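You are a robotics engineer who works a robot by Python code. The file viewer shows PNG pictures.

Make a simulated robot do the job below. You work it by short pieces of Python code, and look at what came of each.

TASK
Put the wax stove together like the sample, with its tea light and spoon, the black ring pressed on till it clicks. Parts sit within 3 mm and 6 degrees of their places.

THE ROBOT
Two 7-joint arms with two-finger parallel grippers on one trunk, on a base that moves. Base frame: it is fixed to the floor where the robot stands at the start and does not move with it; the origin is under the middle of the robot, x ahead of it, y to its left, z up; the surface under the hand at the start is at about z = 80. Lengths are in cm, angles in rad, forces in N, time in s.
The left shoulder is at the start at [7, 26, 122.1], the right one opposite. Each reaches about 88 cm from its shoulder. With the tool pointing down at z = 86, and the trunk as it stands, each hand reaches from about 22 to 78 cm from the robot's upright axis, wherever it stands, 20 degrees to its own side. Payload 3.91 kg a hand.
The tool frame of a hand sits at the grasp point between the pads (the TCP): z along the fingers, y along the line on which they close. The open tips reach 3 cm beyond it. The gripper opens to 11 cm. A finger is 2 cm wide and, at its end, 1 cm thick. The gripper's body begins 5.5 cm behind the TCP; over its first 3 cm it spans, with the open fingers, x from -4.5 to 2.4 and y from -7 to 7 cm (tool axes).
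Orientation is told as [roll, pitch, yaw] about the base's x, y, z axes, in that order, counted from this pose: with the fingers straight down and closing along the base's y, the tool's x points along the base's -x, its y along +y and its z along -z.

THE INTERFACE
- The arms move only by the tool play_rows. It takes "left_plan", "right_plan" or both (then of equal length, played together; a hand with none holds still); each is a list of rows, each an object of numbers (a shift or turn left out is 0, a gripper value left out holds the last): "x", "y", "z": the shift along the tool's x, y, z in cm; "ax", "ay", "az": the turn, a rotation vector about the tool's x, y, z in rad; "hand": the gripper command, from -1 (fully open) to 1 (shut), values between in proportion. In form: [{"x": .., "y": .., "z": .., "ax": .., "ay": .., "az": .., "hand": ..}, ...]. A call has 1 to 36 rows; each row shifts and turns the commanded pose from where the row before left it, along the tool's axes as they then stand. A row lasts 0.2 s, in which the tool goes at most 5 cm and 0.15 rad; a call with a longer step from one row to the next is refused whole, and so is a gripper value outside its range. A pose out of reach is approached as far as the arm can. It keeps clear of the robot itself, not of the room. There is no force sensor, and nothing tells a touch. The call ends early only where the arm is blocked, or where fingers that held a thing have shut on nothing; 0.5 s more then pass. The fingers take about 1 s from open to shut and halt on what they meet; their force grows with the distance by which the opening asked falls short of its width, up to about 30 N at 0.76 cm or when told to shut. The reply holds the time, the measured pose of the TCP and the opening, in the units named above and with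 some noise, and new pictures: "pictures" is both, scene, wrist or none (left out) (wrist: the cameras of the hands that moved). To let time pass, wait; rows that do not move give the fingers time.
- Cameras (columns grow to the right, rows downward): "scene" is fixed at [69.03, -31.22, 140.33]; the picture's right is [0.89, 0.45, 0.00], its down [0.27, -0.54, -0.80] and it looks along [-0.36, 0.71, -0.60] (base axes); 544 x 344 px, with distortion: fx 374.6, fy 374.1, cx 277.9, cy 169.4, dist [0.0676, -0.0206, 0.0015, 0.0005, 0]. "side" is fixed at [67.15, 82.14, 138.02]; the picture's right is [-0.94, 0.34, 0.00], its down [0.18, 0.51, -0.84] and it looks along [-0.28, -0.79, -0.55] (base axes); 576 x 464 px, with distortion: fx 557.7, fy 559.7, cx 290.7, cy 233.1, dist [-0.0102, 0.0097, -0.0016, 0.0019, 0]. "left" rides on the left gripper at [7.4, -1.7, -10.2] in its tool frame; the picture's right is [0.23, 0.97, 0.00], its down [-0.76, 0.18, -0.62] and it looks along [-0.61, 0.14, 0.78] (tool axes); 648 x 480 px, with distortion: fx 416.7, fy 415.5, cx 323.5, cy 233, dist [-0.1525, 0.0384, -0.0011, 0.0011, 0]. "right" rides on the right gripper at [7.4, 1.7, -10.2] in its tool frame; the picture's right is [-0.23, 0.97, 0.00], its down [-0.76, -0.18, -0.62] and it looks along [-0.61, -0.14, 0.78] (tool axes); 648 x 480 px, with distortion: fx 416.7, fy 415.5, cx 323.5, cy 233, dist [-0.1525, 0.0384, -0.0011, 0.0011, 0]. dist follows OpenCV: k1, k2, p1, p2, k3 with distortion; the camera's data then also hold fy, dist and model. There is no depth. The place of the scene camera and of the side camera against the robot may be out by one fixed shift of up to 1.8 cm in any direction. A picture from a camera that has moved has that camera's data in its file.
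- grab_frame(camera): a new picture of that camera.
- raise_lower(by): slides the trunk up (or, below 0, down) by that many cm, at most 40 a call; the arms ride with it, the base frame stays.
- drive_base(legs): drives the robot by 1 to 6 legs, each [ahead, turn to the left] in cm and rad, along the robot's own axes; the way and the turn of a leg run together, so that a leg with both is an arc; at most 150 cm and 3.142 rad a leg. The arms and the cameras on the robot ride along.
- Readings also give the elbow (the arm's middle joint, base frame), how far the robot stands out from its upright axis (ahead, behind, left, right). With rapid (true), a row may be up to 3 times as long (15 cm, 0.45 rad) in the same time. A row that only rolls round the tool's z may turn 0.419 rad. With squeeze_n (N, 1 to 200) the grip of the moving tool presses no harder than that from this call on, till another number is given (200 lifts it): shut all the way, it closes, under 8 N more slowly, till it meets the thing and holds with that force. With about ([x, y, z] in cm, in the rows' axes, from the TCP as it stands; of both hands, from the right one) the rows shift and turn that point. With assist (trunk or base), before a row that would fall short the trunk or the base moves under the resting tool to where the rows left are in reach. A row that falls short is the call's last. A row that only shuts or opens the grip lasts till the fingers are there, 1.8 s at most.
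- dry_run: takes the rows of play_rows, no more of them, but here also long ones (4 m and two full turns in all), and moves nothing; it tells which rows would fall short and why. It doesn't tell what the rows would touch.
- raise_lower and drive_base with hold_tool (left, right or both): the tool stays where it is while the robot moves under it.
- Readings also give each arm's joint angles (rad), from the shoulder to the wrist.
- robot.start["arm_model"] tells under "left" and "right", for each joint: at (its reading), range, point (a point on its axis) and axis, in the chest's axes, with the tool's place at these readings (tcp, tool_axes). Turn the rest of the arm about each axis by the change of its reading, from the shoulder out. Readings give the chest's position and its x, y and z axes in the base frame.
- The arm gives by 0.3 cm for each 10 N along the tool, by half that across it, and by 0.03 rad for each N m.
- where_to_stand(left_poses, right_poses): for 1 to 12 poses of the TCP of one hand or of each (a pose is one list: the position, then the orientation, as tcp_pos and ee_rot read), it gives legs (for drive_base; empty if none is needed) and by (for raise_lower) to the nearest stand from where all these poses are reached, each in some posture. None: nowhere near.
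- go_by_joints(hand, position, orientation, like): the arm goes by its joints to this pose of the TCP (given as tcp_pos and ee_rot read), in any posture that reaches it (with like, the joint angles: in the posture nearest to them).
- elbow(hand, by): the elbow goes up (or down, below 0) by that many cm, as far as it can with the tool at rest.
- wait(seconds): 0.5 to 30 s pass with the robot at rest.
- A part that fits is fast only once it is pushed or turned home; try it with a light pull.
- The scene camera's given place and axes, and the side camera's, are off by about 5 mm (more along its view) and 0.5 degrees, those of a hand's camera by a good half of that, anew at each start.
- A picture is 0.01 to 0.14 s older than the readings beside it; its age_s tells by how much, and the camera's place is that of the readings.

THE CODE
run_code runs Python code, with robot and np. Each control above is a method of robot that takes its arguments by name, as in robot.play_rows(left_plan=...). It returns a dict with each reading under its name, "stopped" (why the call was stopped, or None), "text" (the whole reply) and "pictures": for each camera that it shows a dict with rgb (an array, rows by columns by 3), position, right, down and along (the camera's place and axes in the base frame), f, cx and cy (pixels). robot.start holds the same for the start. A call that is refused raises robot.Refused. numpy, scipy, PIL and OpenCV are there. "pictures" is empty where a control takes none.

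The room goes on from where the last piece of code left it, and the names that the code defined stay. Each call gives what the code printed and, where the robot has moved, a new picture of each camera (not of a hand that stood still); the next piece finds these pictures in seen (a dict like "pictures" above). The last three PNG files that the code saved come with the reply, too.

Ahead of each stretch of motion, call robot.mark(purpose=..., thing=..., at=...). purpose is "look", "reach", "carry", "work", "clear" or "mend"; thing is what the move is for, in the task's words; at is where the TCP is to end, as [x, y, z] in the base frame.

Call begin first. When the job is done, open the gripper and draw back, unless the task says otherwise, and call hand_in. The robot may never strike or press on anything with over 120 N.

Request:
begin()

```text
The code runs in /workdir/runs/start0.
clock: 0.0
left_tcp_pos: [40.91, 48.32, 111.55]
left_ee_rot: [0.0, -0.002, 0.0]
left_grip_width: 11.0
left_joint angles: [-0.354, 2.229, 0.318, 2.007, -1.183, 0.499, 2.332]
left_elbow: [17.85, 55.3, 143.71]
right_tcp_pos: [45.71, 1.06, 115.64]
right_ee_rot: [-0.001, -0.001, 0.001]
right_grip_width: 11.01
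right_joint angles: [2.238, -0.019, -1.81, 1.66, -1.25, 0.641, -3.011]
right_elbow: [37.33, -22.51, 144.95]
trunk travel left (down, up): [-73.1, 20.9]
robot x, y, heading: [-0.23, 0.28, 0.0]
stands out: [50.4, 28.4, 63.8, 32.3]
chest position: [-0.04, 0.05, 122.04]
chest axes: [[1.0, 0.0, -0.0001], [0.0, 1.0, -0.0002], [0.0001, 0.0002, 1.0]]
at 0 s; pictures: scene, right, left, side
```

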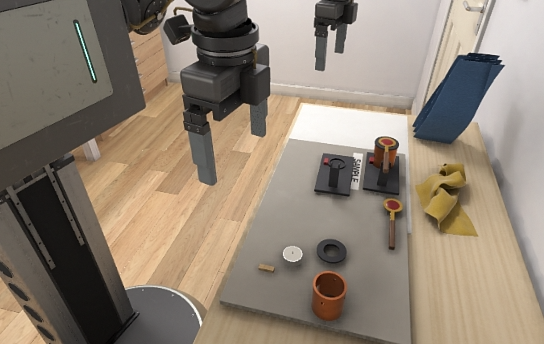

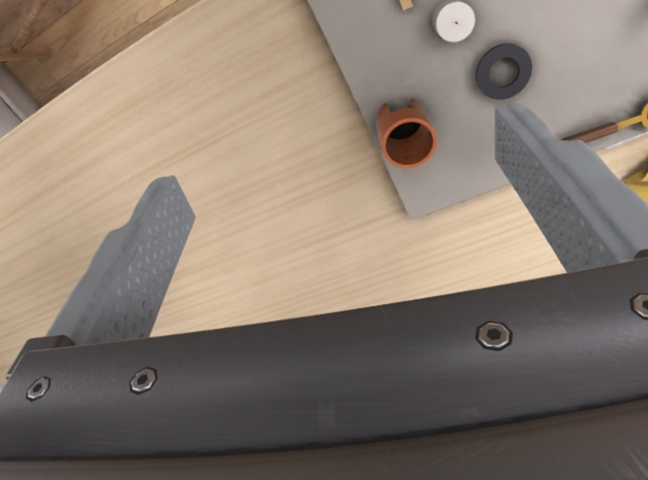

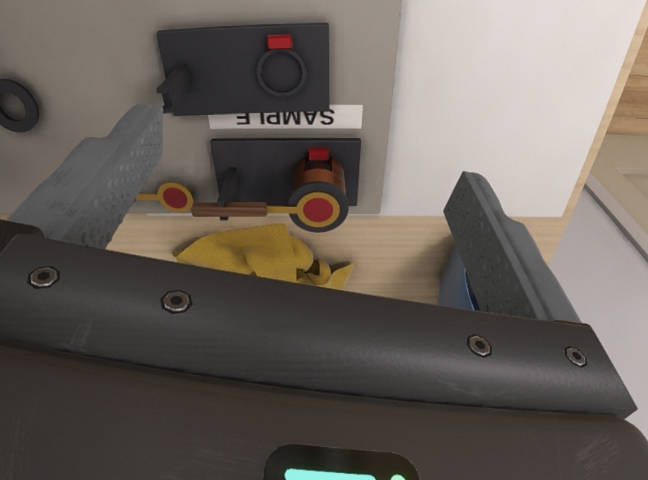

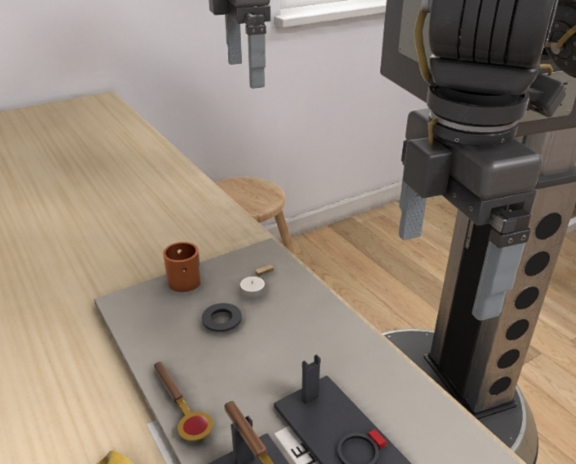

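```python
import cv2, numpy as np
from PIL import Image
S=robot.start
print(S.keys())
for k,p in S['pictures'].items():
    print(k,{a:(b if a!='rgb' else b.shape) for a,b in p.items()})
def crop(p,x0,y0,x1,y1,s,name):
    im=Image.fromarray(p['rgb'][y0:y1,x0:x1]).resize(((x1-x0)*s,(y1-y0)*s),Image.BICUBIC); im.save(name)
P=S['pictures']
crop(P['scene'],300,125,430,255,8,'a.png')
crop(P['left'],130,10,400,250,4,'b.png')
crop(P['side'],140,330,420,464,4,'c.png')
print(S['arm_model'])
```

```text
dict_keys(['stopped', 'text', 'clock', 'left_tcp_pos', 'left_ee_rot', 'left_grip_width', 'left_joint angles', 'left_elbow', 'right_tcp_pos', 'right_ee_rot', 'right_grip_width', 'right_joint angles', 'right_elbow', 'trunk travel left (down, up)', 'robot x, y, heading', 'stands out', 'chest position', 'chest axes', 'pictures', 'arm_model'])
scene {'position': array([ 69.03, -31.22, 140.33]), 'right': array([0.8914, 0.4532, 0.    ]), 'down': array([ 0.2733, -0.5375, -0.7977]), 'along': array([-0.3615,  0.7111, -0.603 ]), 'f': 374.6, 'cx': 277.9, 'cy': 169.4, 'fy': 374.1, 'dist': array([ 0.0676, -0.0206,  0.0015,  0.0005,  0.    ]), 'model': 'radial', 'age_s': 0.026, 'rgb': (344, 544, 3)}
right {'position': array([ 38.33,   2.97, 125.9 ]), 'right': array([2.271e-01, 9.739e-01, 1.000e-04]), 'down': array([ 0.7615, -0.1777,  0.6232]), 'along': array([ 0.607 , -0.1415, -0.782 ]), 'f': 416.7, 'cx': 323.5, 'cy': 233.0, 'fy': 415.5, 'dist': array([-0.1525,  0.0384, -0.0011,  0.0011,  0.    ]), 'model': 'radial', 'age_s': 0.046, 'rgb': (480, 648, 3)}
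left {'position': array([ 33.79,  46.63, 121.66]), 'right': array([-2.275e-01,  9.738e-01, -5.000e-04]), 'down': array([0.7618, 0.1782, 0.6228]), 'along': array([ 0.6066,  0.1414, -0.7824]), 'f': 416.7, 'cx': 323.5, 'cy': 233.0, 'fy': 415.5, 'dist': array([-0.1525,  0.0384, -0.0011,  0.0011,  0.    ]), 'model': 'radial', 'age_s': 0.03, 'rgb': (480, 648, 3)}
side {'position': array([ 67.15,  82.14, 138.02]), 'right': array([-0.9415,  0.3371,  0.    ]), 'down': array([ 0.1842,  0.5143, -0.8376]), 'along': array([-0.2824, -0.7886, -0.5463]), 'f': 557.7, 'cx': 290.7, 'cy': 233.1, 'fy': 559.7, 'dist': array([-0.0102,  0.0097, -0.0016,  0.0019,  0.    ]), 'model': 'radial', 'age_s': 0.015, 'rgb': (464, 576, 3)}
{'left': {'at': [-0.3543, 2.22966, 0.31748, 2.00748, -1.18421, 0.49916, 2.33141], 'range': [[-1.15192, 2.96706], [-0.40143, 2.56563], [-2.56563, 2.56563], [0.03491, 2.51327], [-1.46608, 1.46608], [-2.00713, 2.00713], [-3.00197, 3.00197]], 'point': [[6.98, 18.75, 0.01], [6.98, 25.99, 0.01], [9.39, 34.96, 6.53], [18.04, 55.31, 21.44], [38.38, 45.5, 15.23], [40.93, 48.2, 8.43], [40.93, 48.2, 2.93]], 'axis': [[0.0, -1.0, -0.0002], [0.9379, 0.0001, -0.3468], [-0.2123, -0.7906, -0.5744], [0.0323, 0.5818, -0.8127], [-0.6054, -0.6356, -0.479], [-0.7243, 0.6894, 0.0007], [0.0003, -0.0008, 1.0]], 'slides': [False, False, False, False, False, False, False], 'tcp': [40.93, 48.21, -10.57], 'tool_axes': [[-1.0, 0.0001, 0.0003], [0.0001, 1.0, 0.0008], [-0.0003, 0.0008, -1.0]]}, 'right': {'at': [2.23664, -0.01972, -1.81078, 1.65928, -1.25035, 0.64054, -3.00999], 'range': [[-1.15192, 2.96706], [-0.40143, 2.56563], [-2.56563, 2.56563], [0.03491, 2.51327], [-1.46608, 1.46608], [-2.00713, 2.00713], [-3.00197, 3.00197]], 'point': [[6.98, -18.81, 0.0], [6.98, -26.04, 0.0], [15.91, -25.82, 7.02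], [37.14, -22.29, 22.76], [41.04, 0.44, 18.77], [45.63, 1.06, 12.55], [45.63, 1.06, 7.05]], 'axis': [[0.0, -1.0, -0.0002], [0.6179, 0.0002, -0.7863], [0.7861, 0.0195, 0.6178], [-0.6039, 0.2374, 0.7609], [0.7947, 0.1052, 0.5978], [-0.1315, 0.9913, 0.0003], [0.0002, 0.0003, -1.0]], 'slides': [False, False, False, False, False, False, False], 'tcp': [45.63, 1.06, -6.45], 'tool_axes': [[-1.0, -0.0002, -0.0002], [-0.0002, 1.0, 0.0003], [0.0002, 0.0003, -1.0]]}}
at 0 s; pictures: a.png, b.png, c.png
```

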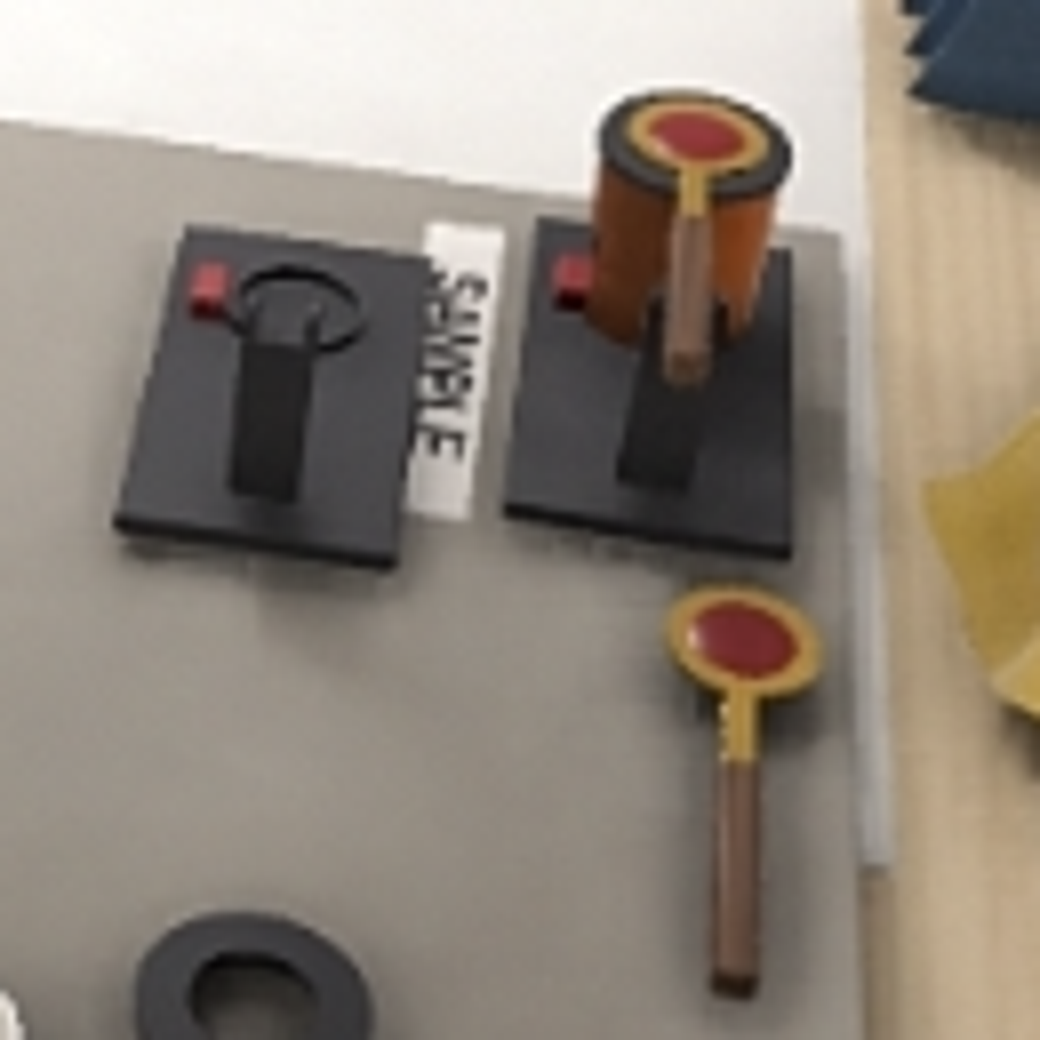

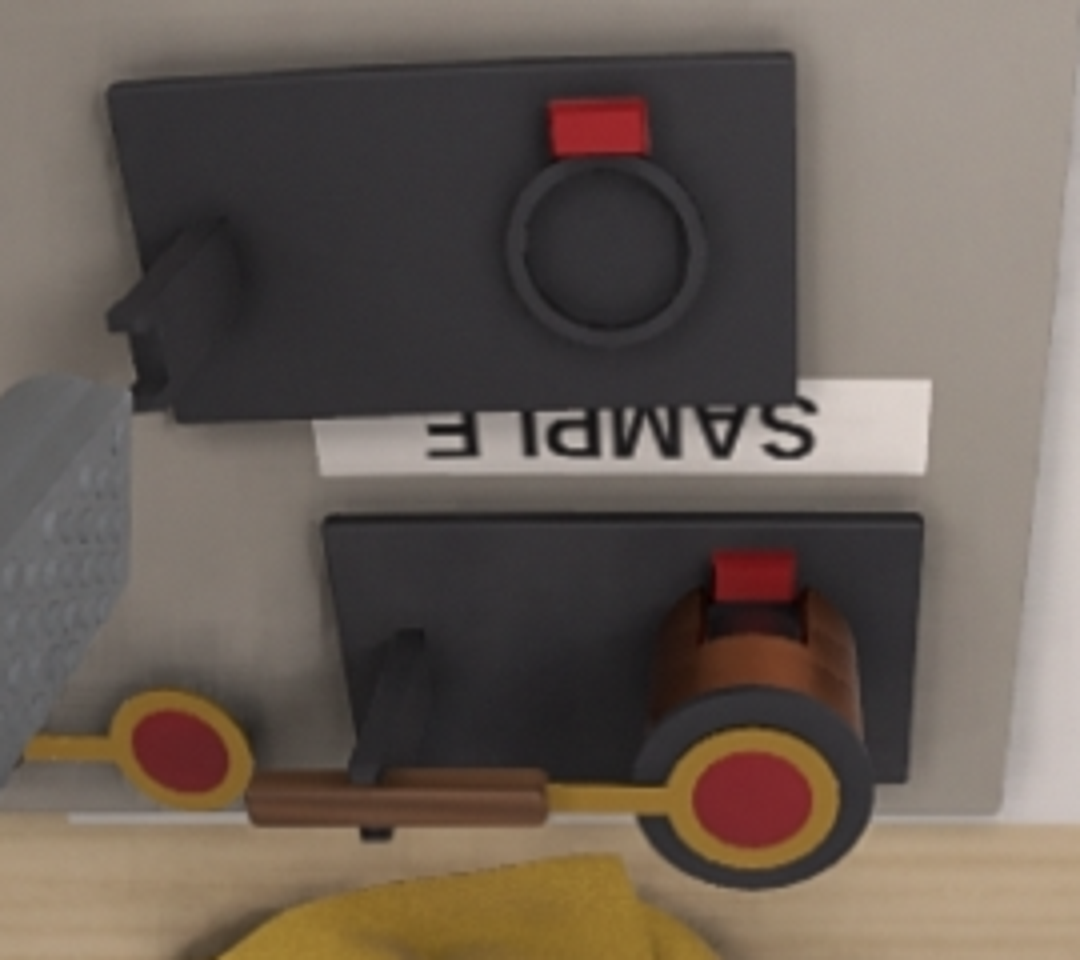

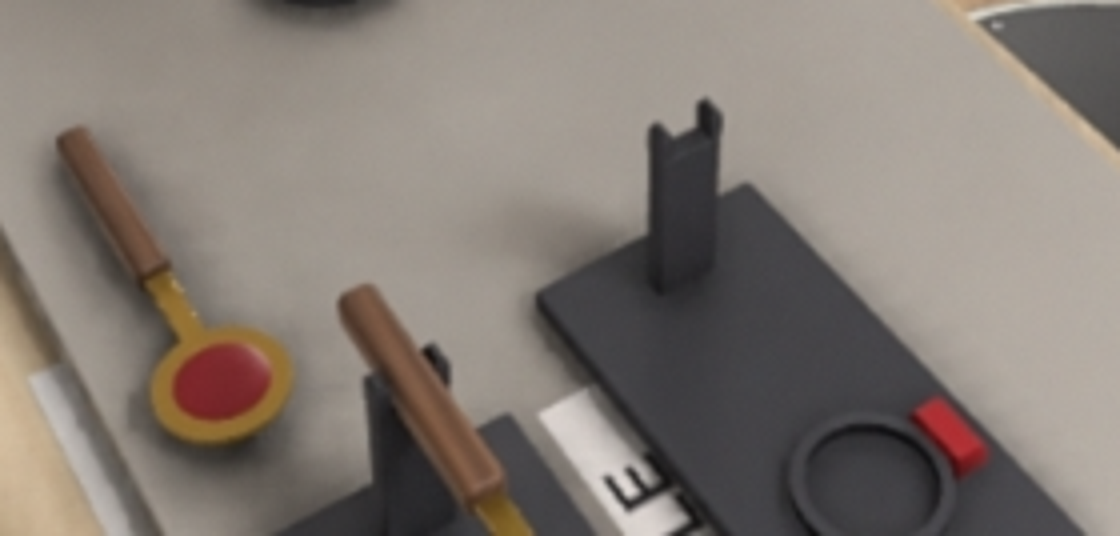

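```python
crop(P['scene'],245,230,365,330,8,'a.png')
crop(P['right'],360,0,550,180,6,'b.png')
crop(P['side'],150,230,290,345,8,'c.png')
```

```text
at 0 s; pictures: a.png, b.png, c.png
```

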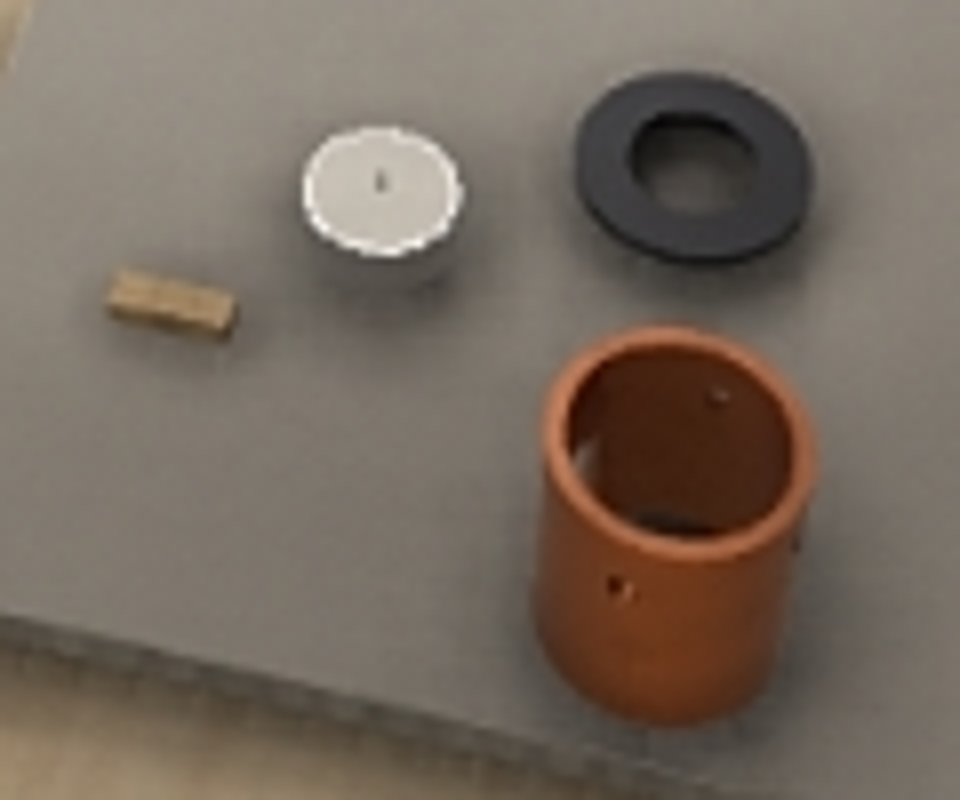

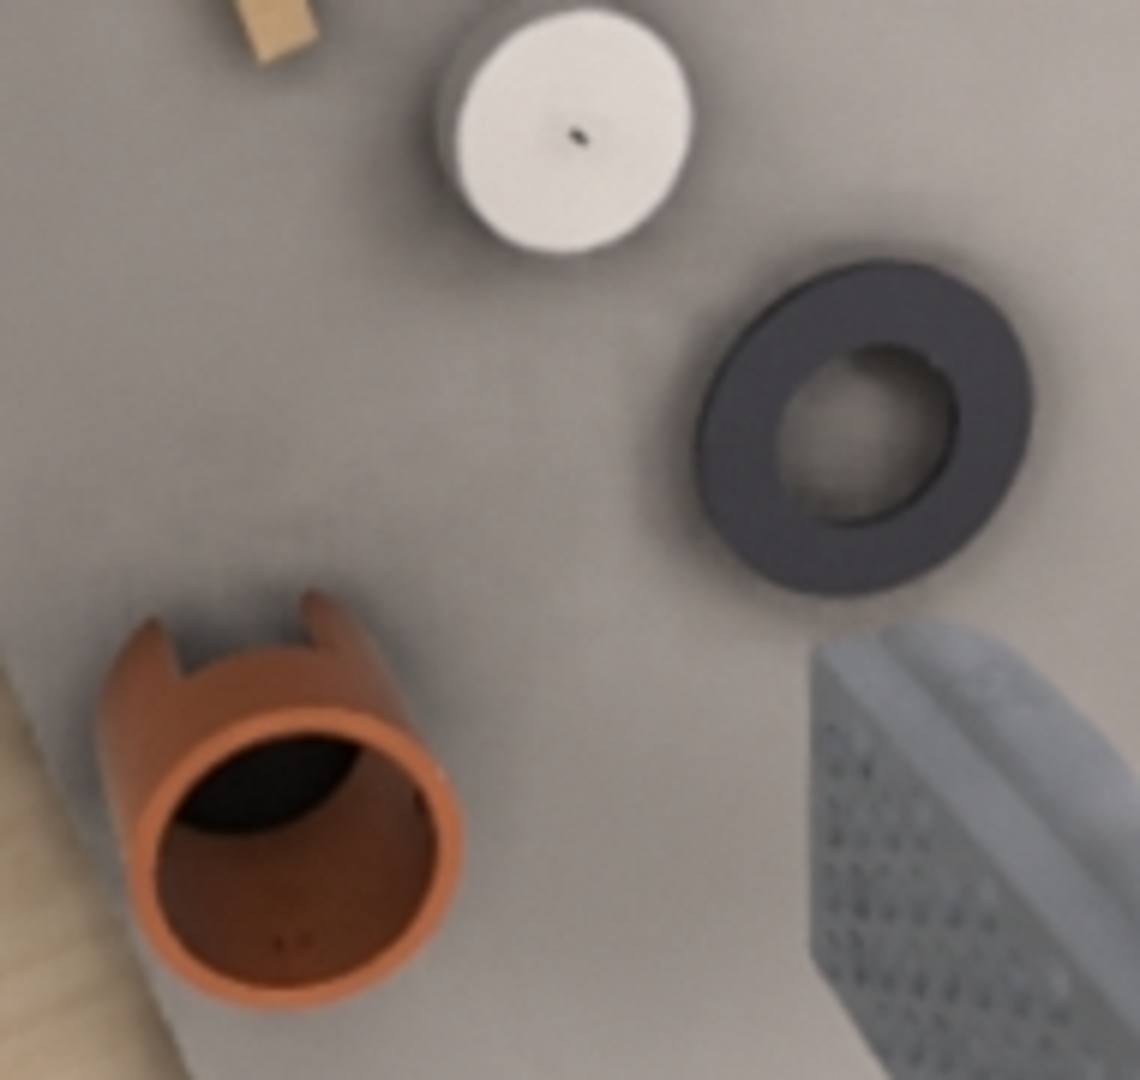

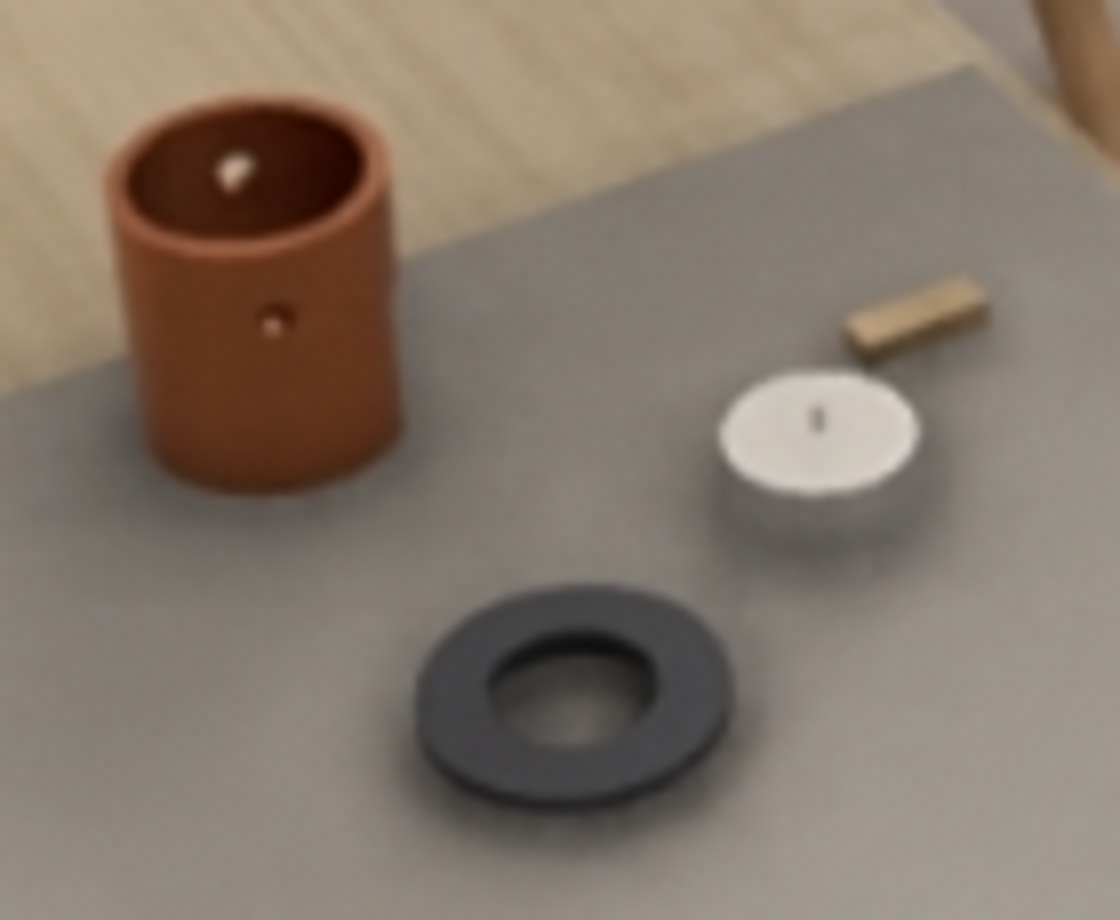

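```python
from scipy.spatial.transform import Rotation as Rot
from scipy.optimize import least_squares
def K(p): return np.array([[p['f'],0,p['cx']],[0,p['fy'],p['cy']],[0,0,1.]])
def Rm(p):
    R=np.array([p['right'],p['down'],p['along']]); u,s,v=np.linalg.svd(R); return u@v
def ray(p,uv):
    uv=np.array(uv,float).reshape(-1,1,2)
    n=cv2.undistortPointsIter(uv,K(p),np.array(p['dist']),None,None,(3,100,1e-9)).reshape(-1,2)
    d=np.c_[n,np.ones(len(n))]@Rm(p); return d/np.linalg.norm(d,axis=1)[:,None]
def onz(p,uv,z):
    d=ray(p,uv); o=np.array(p['position']); return (o+d*((z-o[2])/d[:,2])[:,None]).squeeze()
def proj(p,X):
    X=np.array(X,float).reshape(-1,3); c=(X-p['position'])@Rm(p).T
    x=c[:,0]/c[:,2]; y=c[:,1]/c[:,2]; k1,k2,p1,p2,k3=p['dist']; r2=x*x+y*y
    g=1+k1*r2+k2*r2*r2
    xd=x*g+2*p1*x*y+p2*(r2+2*x*x); yd=y*g+p1*(r2+2*y*y)+2*p2*x*y
    return np.c_[p['f']*xd+p['cx'],p['fy']*yd+p['cy']]
def tri(obs):
    A=np.zeros((3,3));b=np.zeros(3)
    for p,uv in obs:
        d=ray(p,uv)[0]; M=np.eye(3)-np.outer(d,d); A+=M; b+=M@p['position']
    X=np.linalg.solve(A,b); return X,[np.round(proj(p,X)[0]-uv,1) for p,uv in obs]
def avg(cam,n=6):
    ps=[]
    for i in range(n):
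        r=robot.grab_frame(camera=cam); ps.append(r['pictures'][cam])
    q=dict(ps[0]); q['rgb']=np.clip(np.mean([p['rgb'].astype(float) for p in ps],0)+.5,0,255).astype(np.uint8)
    for k in ['position','right','down','along']: q[k]=np.mean([p[k] for p in ps],0)
    q['sd']=np.std([p['position'] for p in ps],0)
    return q
A0={c:avg(c,8) for c in ['scene','side','left','right']}
for c in A0: print(c,A0[c]['position'],A0[c]['sd'])
def crop(p,x0,y0,x1,y1,s,name,gamma=1.0,pts=None):
    a=p['rgb'][y0:y1,x0:x1]
    a=(255*(a/255.)**gamma).astype(np.uint8)
    a=cv2.resize(a,None,fx=s,fy=s,interpolation=cv2.INTER_CUBIC)
    if pts is not None:
        for u,v in pts:
            cv2.circle(a,(int(round((u-x0+.5)*s-.5)),int(round((v-y0+.5)*s-.5))),1,(0,255,0),-1)
    Image.fromarray(a).save(name)
def cp(x0,y0,s,u,v): return np.array([x0+(u+.5)/s-.5,y0+(v+.5)/s-.5])
sc,sd,lf,rt=[A0[c] for c in ['scene','side','left','right']]
print('tea',tri([(sc,cp(245,230,8,383,191)),(rt,cp(360,0,6,574,131)),(sd,cp(150,230,8,820,432))]))
print('ring',tri([(sc,cp(245,230,8,694,164)),(rt,cp(360,0,6,868,430)),(sd,cp(150,230,8,575,692))]))
print('chim',tri([(sc,cp(245,230,8,680,441)),(rt,cp(360,0,6,297,858)),(sd,cp(150,230,8,248,174))]))
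print('spoon',tri([(sc,cp(300,125,8,744,640)),(lf,cp(130,10,4,181,749)),(sd,cp(140,330,4,222,383))]))
print('key',tri([(sc,cp(300,125,8,210,282)),(lf,cp(130,10,4,599,133)),(sd,cp(140,330,4,950,428))]))
print('corner',tri([(sc,cp(300,125,8,115,515)),(lf,cp(130,10,4,109,90)),(sd,cp(140,330,4,747,183))]))
print('corner2',tri([(sc,cp(300,125,8,397,555)),(lf,cp(130,10,4,177,422)),(sd,cp(140,330,4,537,294))]))
crop(lf,150,10,340,130,6,'a.png',0.6)
crop(lf,180,125,370,245,6,'b.png',0.6)
crop(sd,260,340,420,464,7,'c.png',0.6)
```

```text
scene [ 69.03 -31.22 140.33] [1.42108547e-14 0.00000000e+00 0.00000000e+00]
side [ 67.15  82.14 138.02] [1.42108547e-14 0.00000000e+00 0.00000000e+00]
left [ 33.79  46.63 121.66] [0.00000000e+00 0.00000000e+00 1.42108547e-14]
right [ 38.33   2.97 125.9 ] [7.10542736e-15 4.44089210e-16 1.42108547e-14]
tea (array([49.18521187, 13.82048377, 82.42345948]), [array([-0.7, -0.1]), array([0.2, 2.1]), array([0.5, 0.4])])
ring (array([55.5243231 , 18.90017733, 81.6412406 ]), [array([-0.5, -0.5]), array([-0.8,  1.7]), array([0.5, 0.6])])
chim (array([59.10135889,  7.25775132, 86.76782898]), [array([-0.4,  0.1]), array([0.3, 0.5]), array([0. , 0.1])])
spoon (array([63.28546461, 36.615857  , 82.20447422]), [array([-1.4,  1.7]), array([6.8, 2.6]), array([-0.7, -5.3])])
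key (array([43.69119904, 45.67476454, 82.61482592]), [array([-1.3,  1.2]), array([9.1, 2.8]), array([-3.2, -5.1])])
corner (array([45.16652475, 34.25178717, 81.829627  ]), [array([-1.2,  1. ]), array([8.5, 2.7]), array([-1.6, -4.7])])
corner2 (array([53.24867465, 36.23561936, 81.80929037]), [array([-1.6,  1.3]), array([8.2, 2.7]), array([-1.8, -5.2])])
at 0 s; pictures: a.png, b.png, c.png
```

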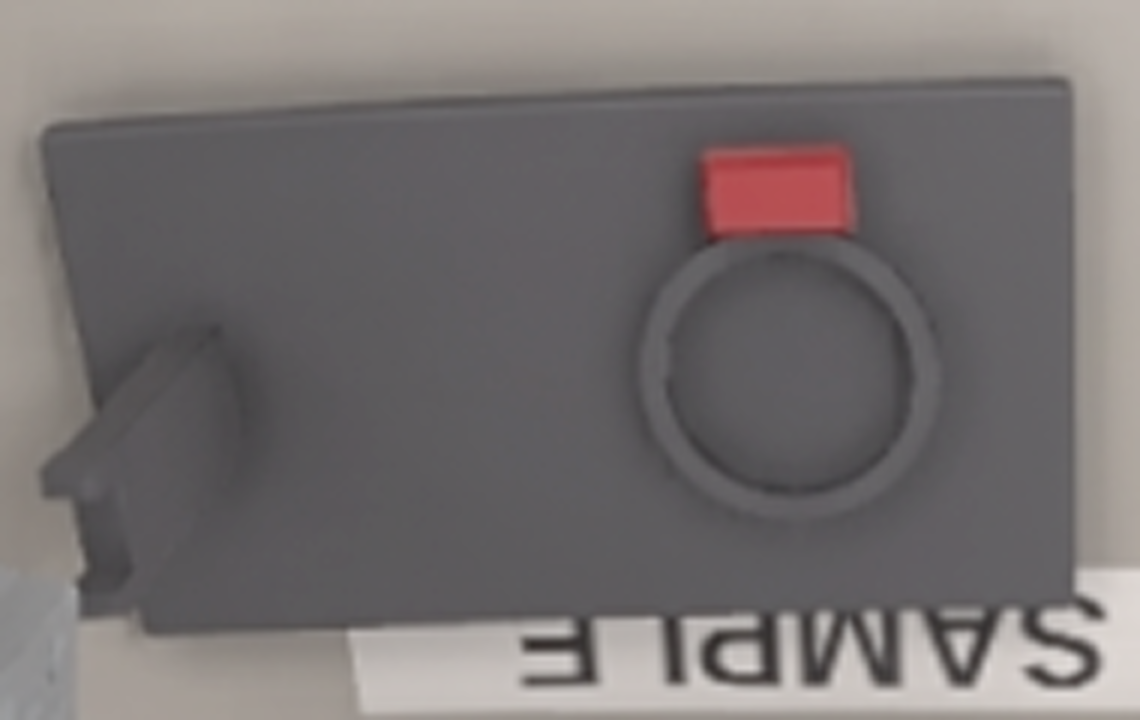

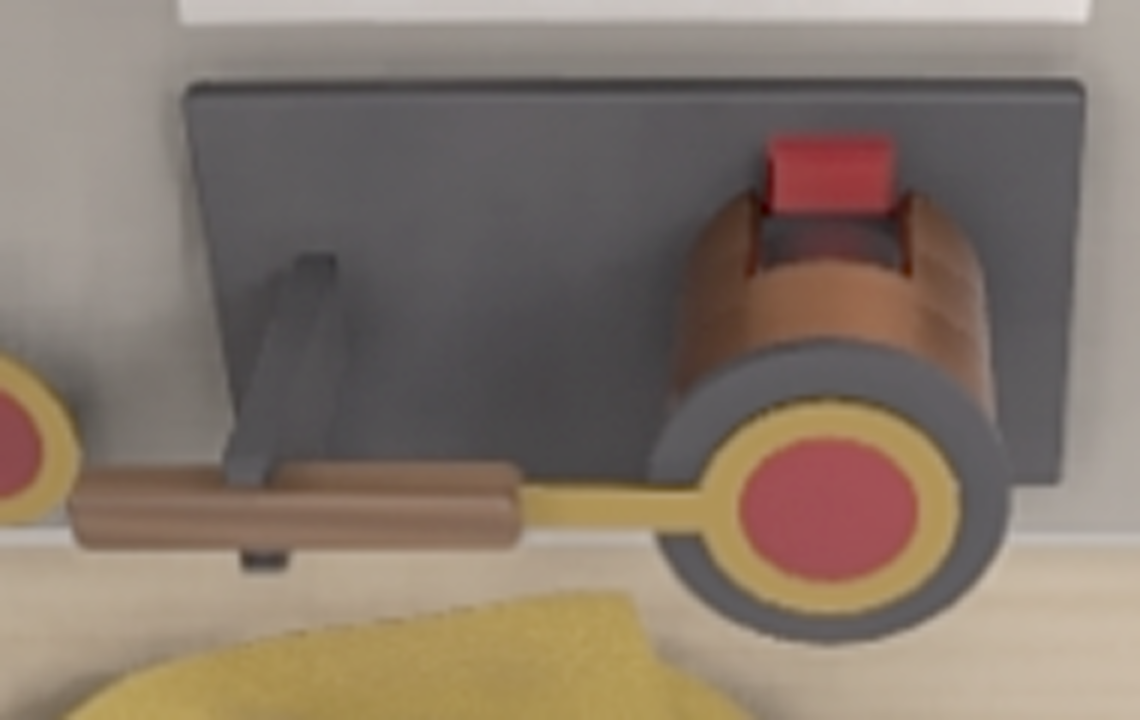

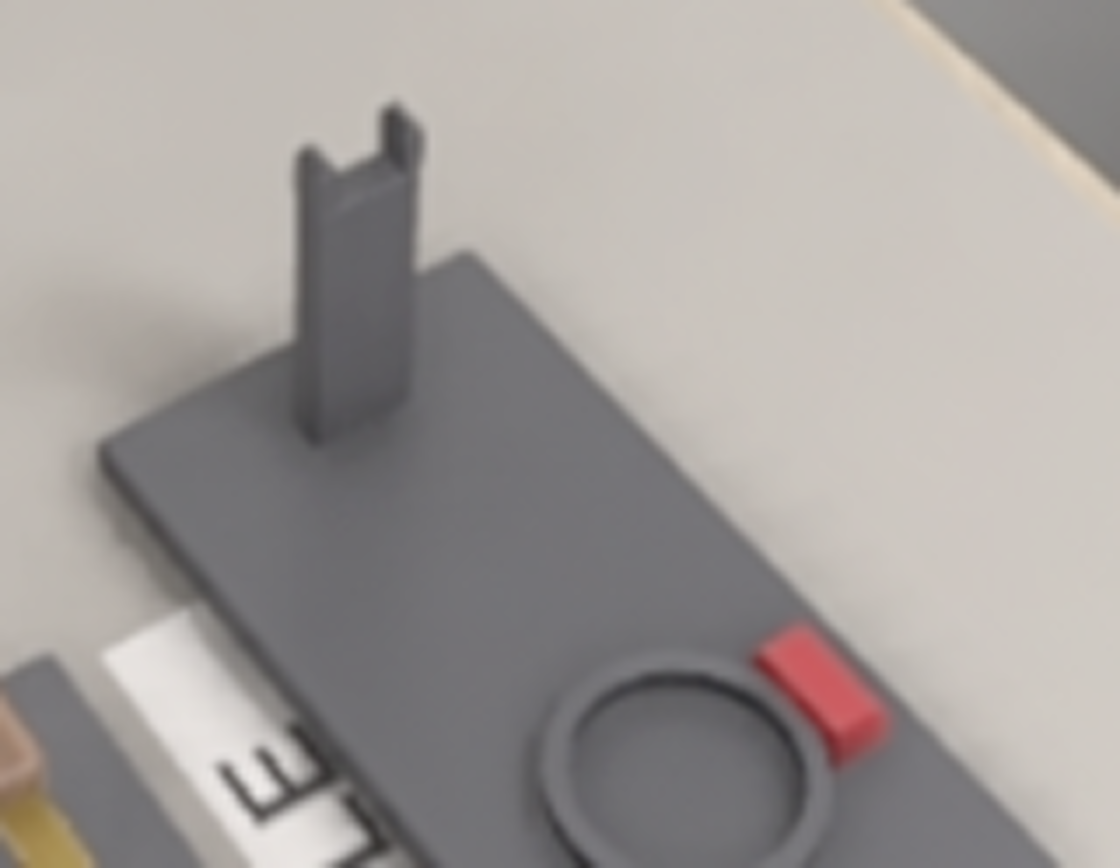

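```python
def Rtool(e): return Rot.from_euler('xyz',e).as_matrix()@np.diag([-1,1,-1.])
def tipsW(pos,e,w):
    R=Rtool(e); pts=[[x,s*(w/2+t),3] for s in(-1,1) for t in (0,1) for x in (-1,1)]+[[x,s*w/2,z] for s in(-1,1) for x in (-1,1) for z in (2,1,0,-1,-2)]
    return np.array(pos)+np.array(pts)@R.T
TL=tipsW(S['left_tcp_pos'],S['left_ee_rot'],11); TR=tipsW(S['right_tcp_pos'],S['right_ee_rot'],11)
crop(lf,0,80,600,340,2,'a.png',0.8,proj(lf,TL))
crop(sd,380,170,550,340,6,'b.png',0.8,proj(sd,TL))
crop(sc,170,10,370,200,6,'c.png',0.8,np.r_[proj(sc,TL),proj(sc,TR)])
R=Rtool(S['left_ee_rot']); print(R.T@(lf['position']-S['left_tcp_pos']), Rm(lf)@R)
r=robot.grab_frame(camera='left'); print(r['text'])
```

```text
[  7.09976577  -1.69       -10.12421977] [[ 2.27487142e-01  9.73781084e-01 -1.61867265e-05]
 [-7.63035607e-01  1.78244100e-01 -6.21293572e-01]
 [-6.05001043e-01  1.41348650e-01  7.83577882e-01]]
taken
at 0 s; pictures: a.png, b.png, c.png
```

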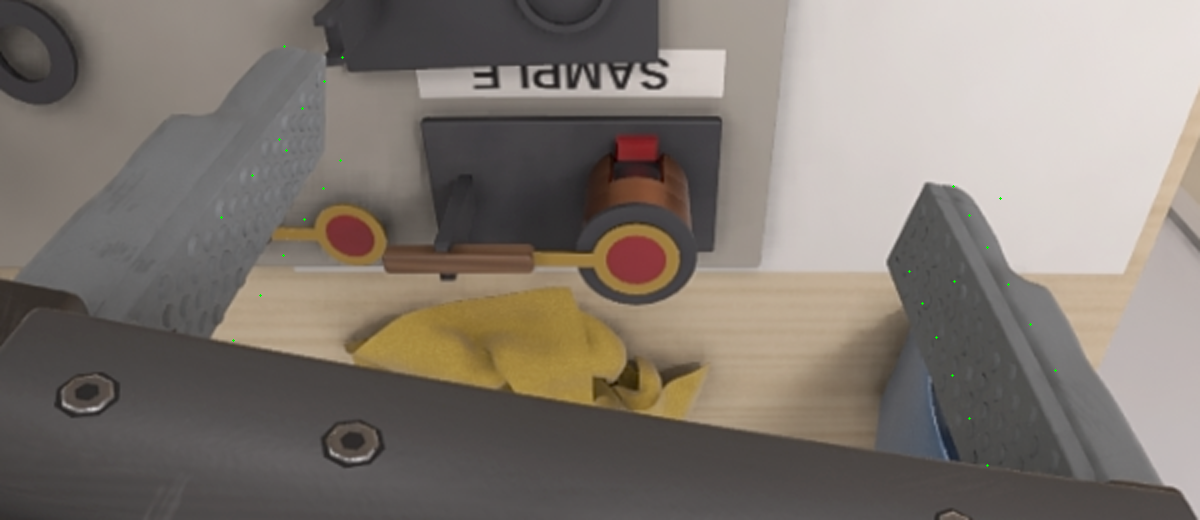

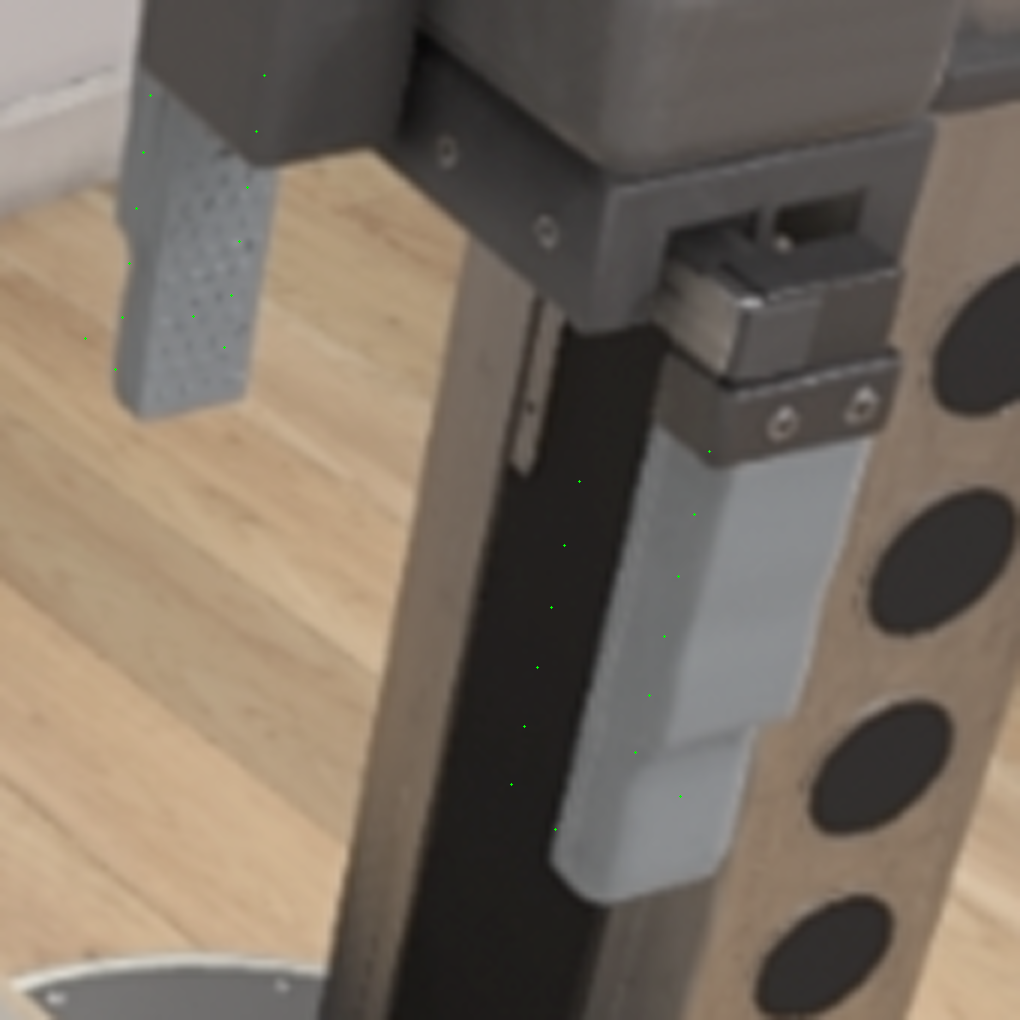

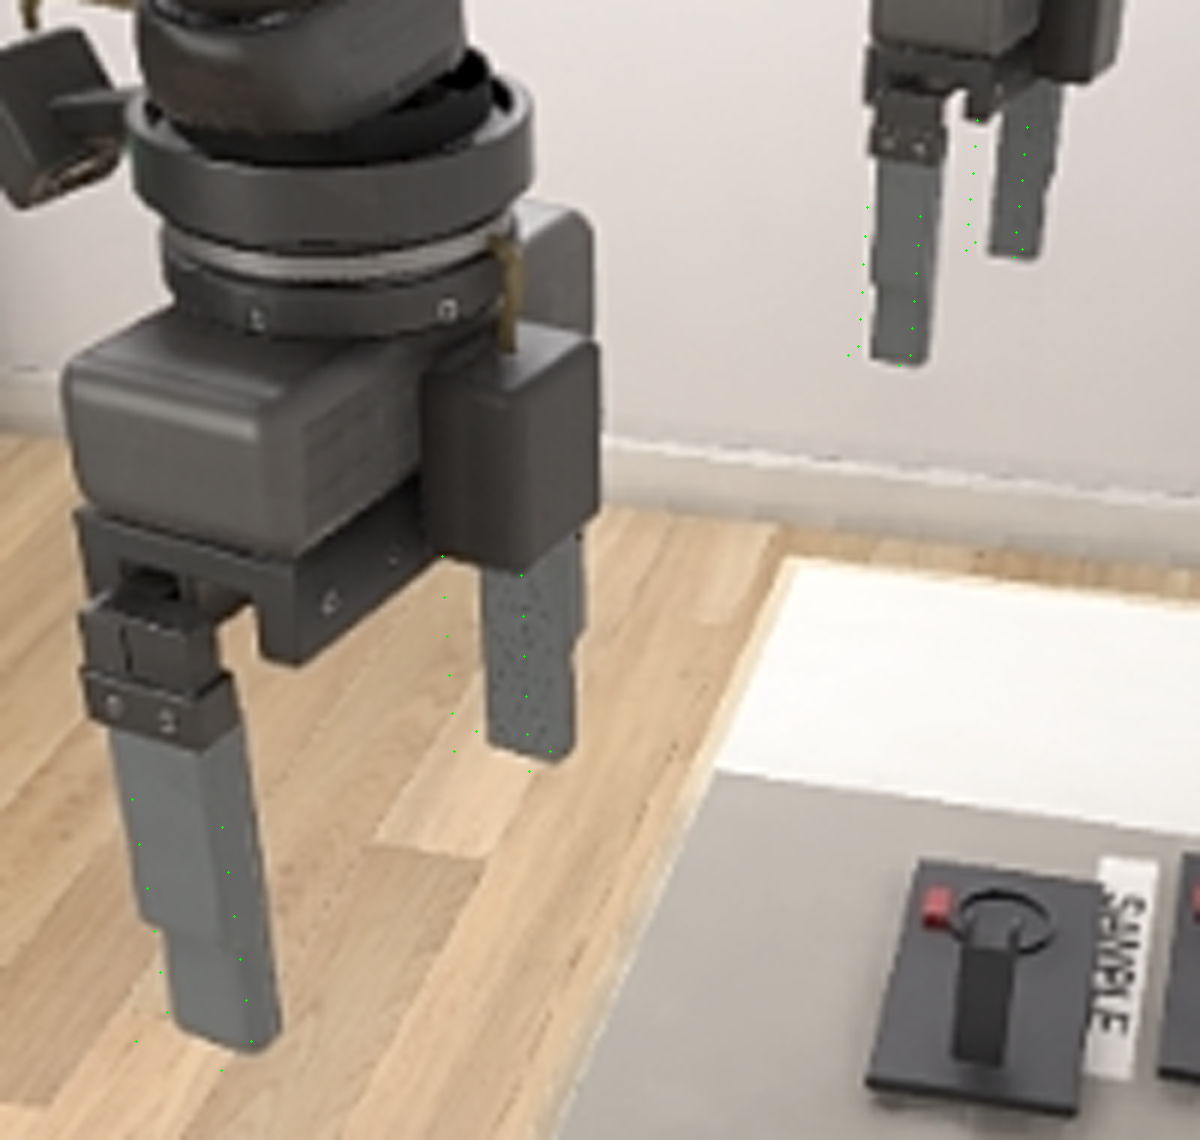

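```python
def cropa(p,x0,y0,x1,y1,s,gamma=1.0,pts=None,grid=0):
    a=p['rgb'][y0:y1,x0:x1]
    a=(255*(a/255.)**gamma).astype(np.uint8)
    a=cv2.resize(a,None,fx=s,fy=s,interpolation=cv2.INTER_CUBIC)
    if pts is not None:
        for u,v in pts:
            cv2.circle(a,(int(round((u-x0+.5)*s-.5)),int(round((v-y0+.5)*s-.5))),1,(0,255,0),-1)
    return a
def save(a,n): Image.fromarray(a).save(n)
save(np.hstack([cropa(lf,110,90,180,190,8),cropa(lf,430,160,500,260,8)]),'a.png')
save(np.hstack([cropa(rt,140,165,210,265,8),cropa(rt,480,90,550,190,8)]),'b.png')
save(cropa(sd,205,0,285,100,8,0.8,proj(sd,TR)),'c.png')
```

```text
at 0 s; pictures: a.png, b.png, c.png
```

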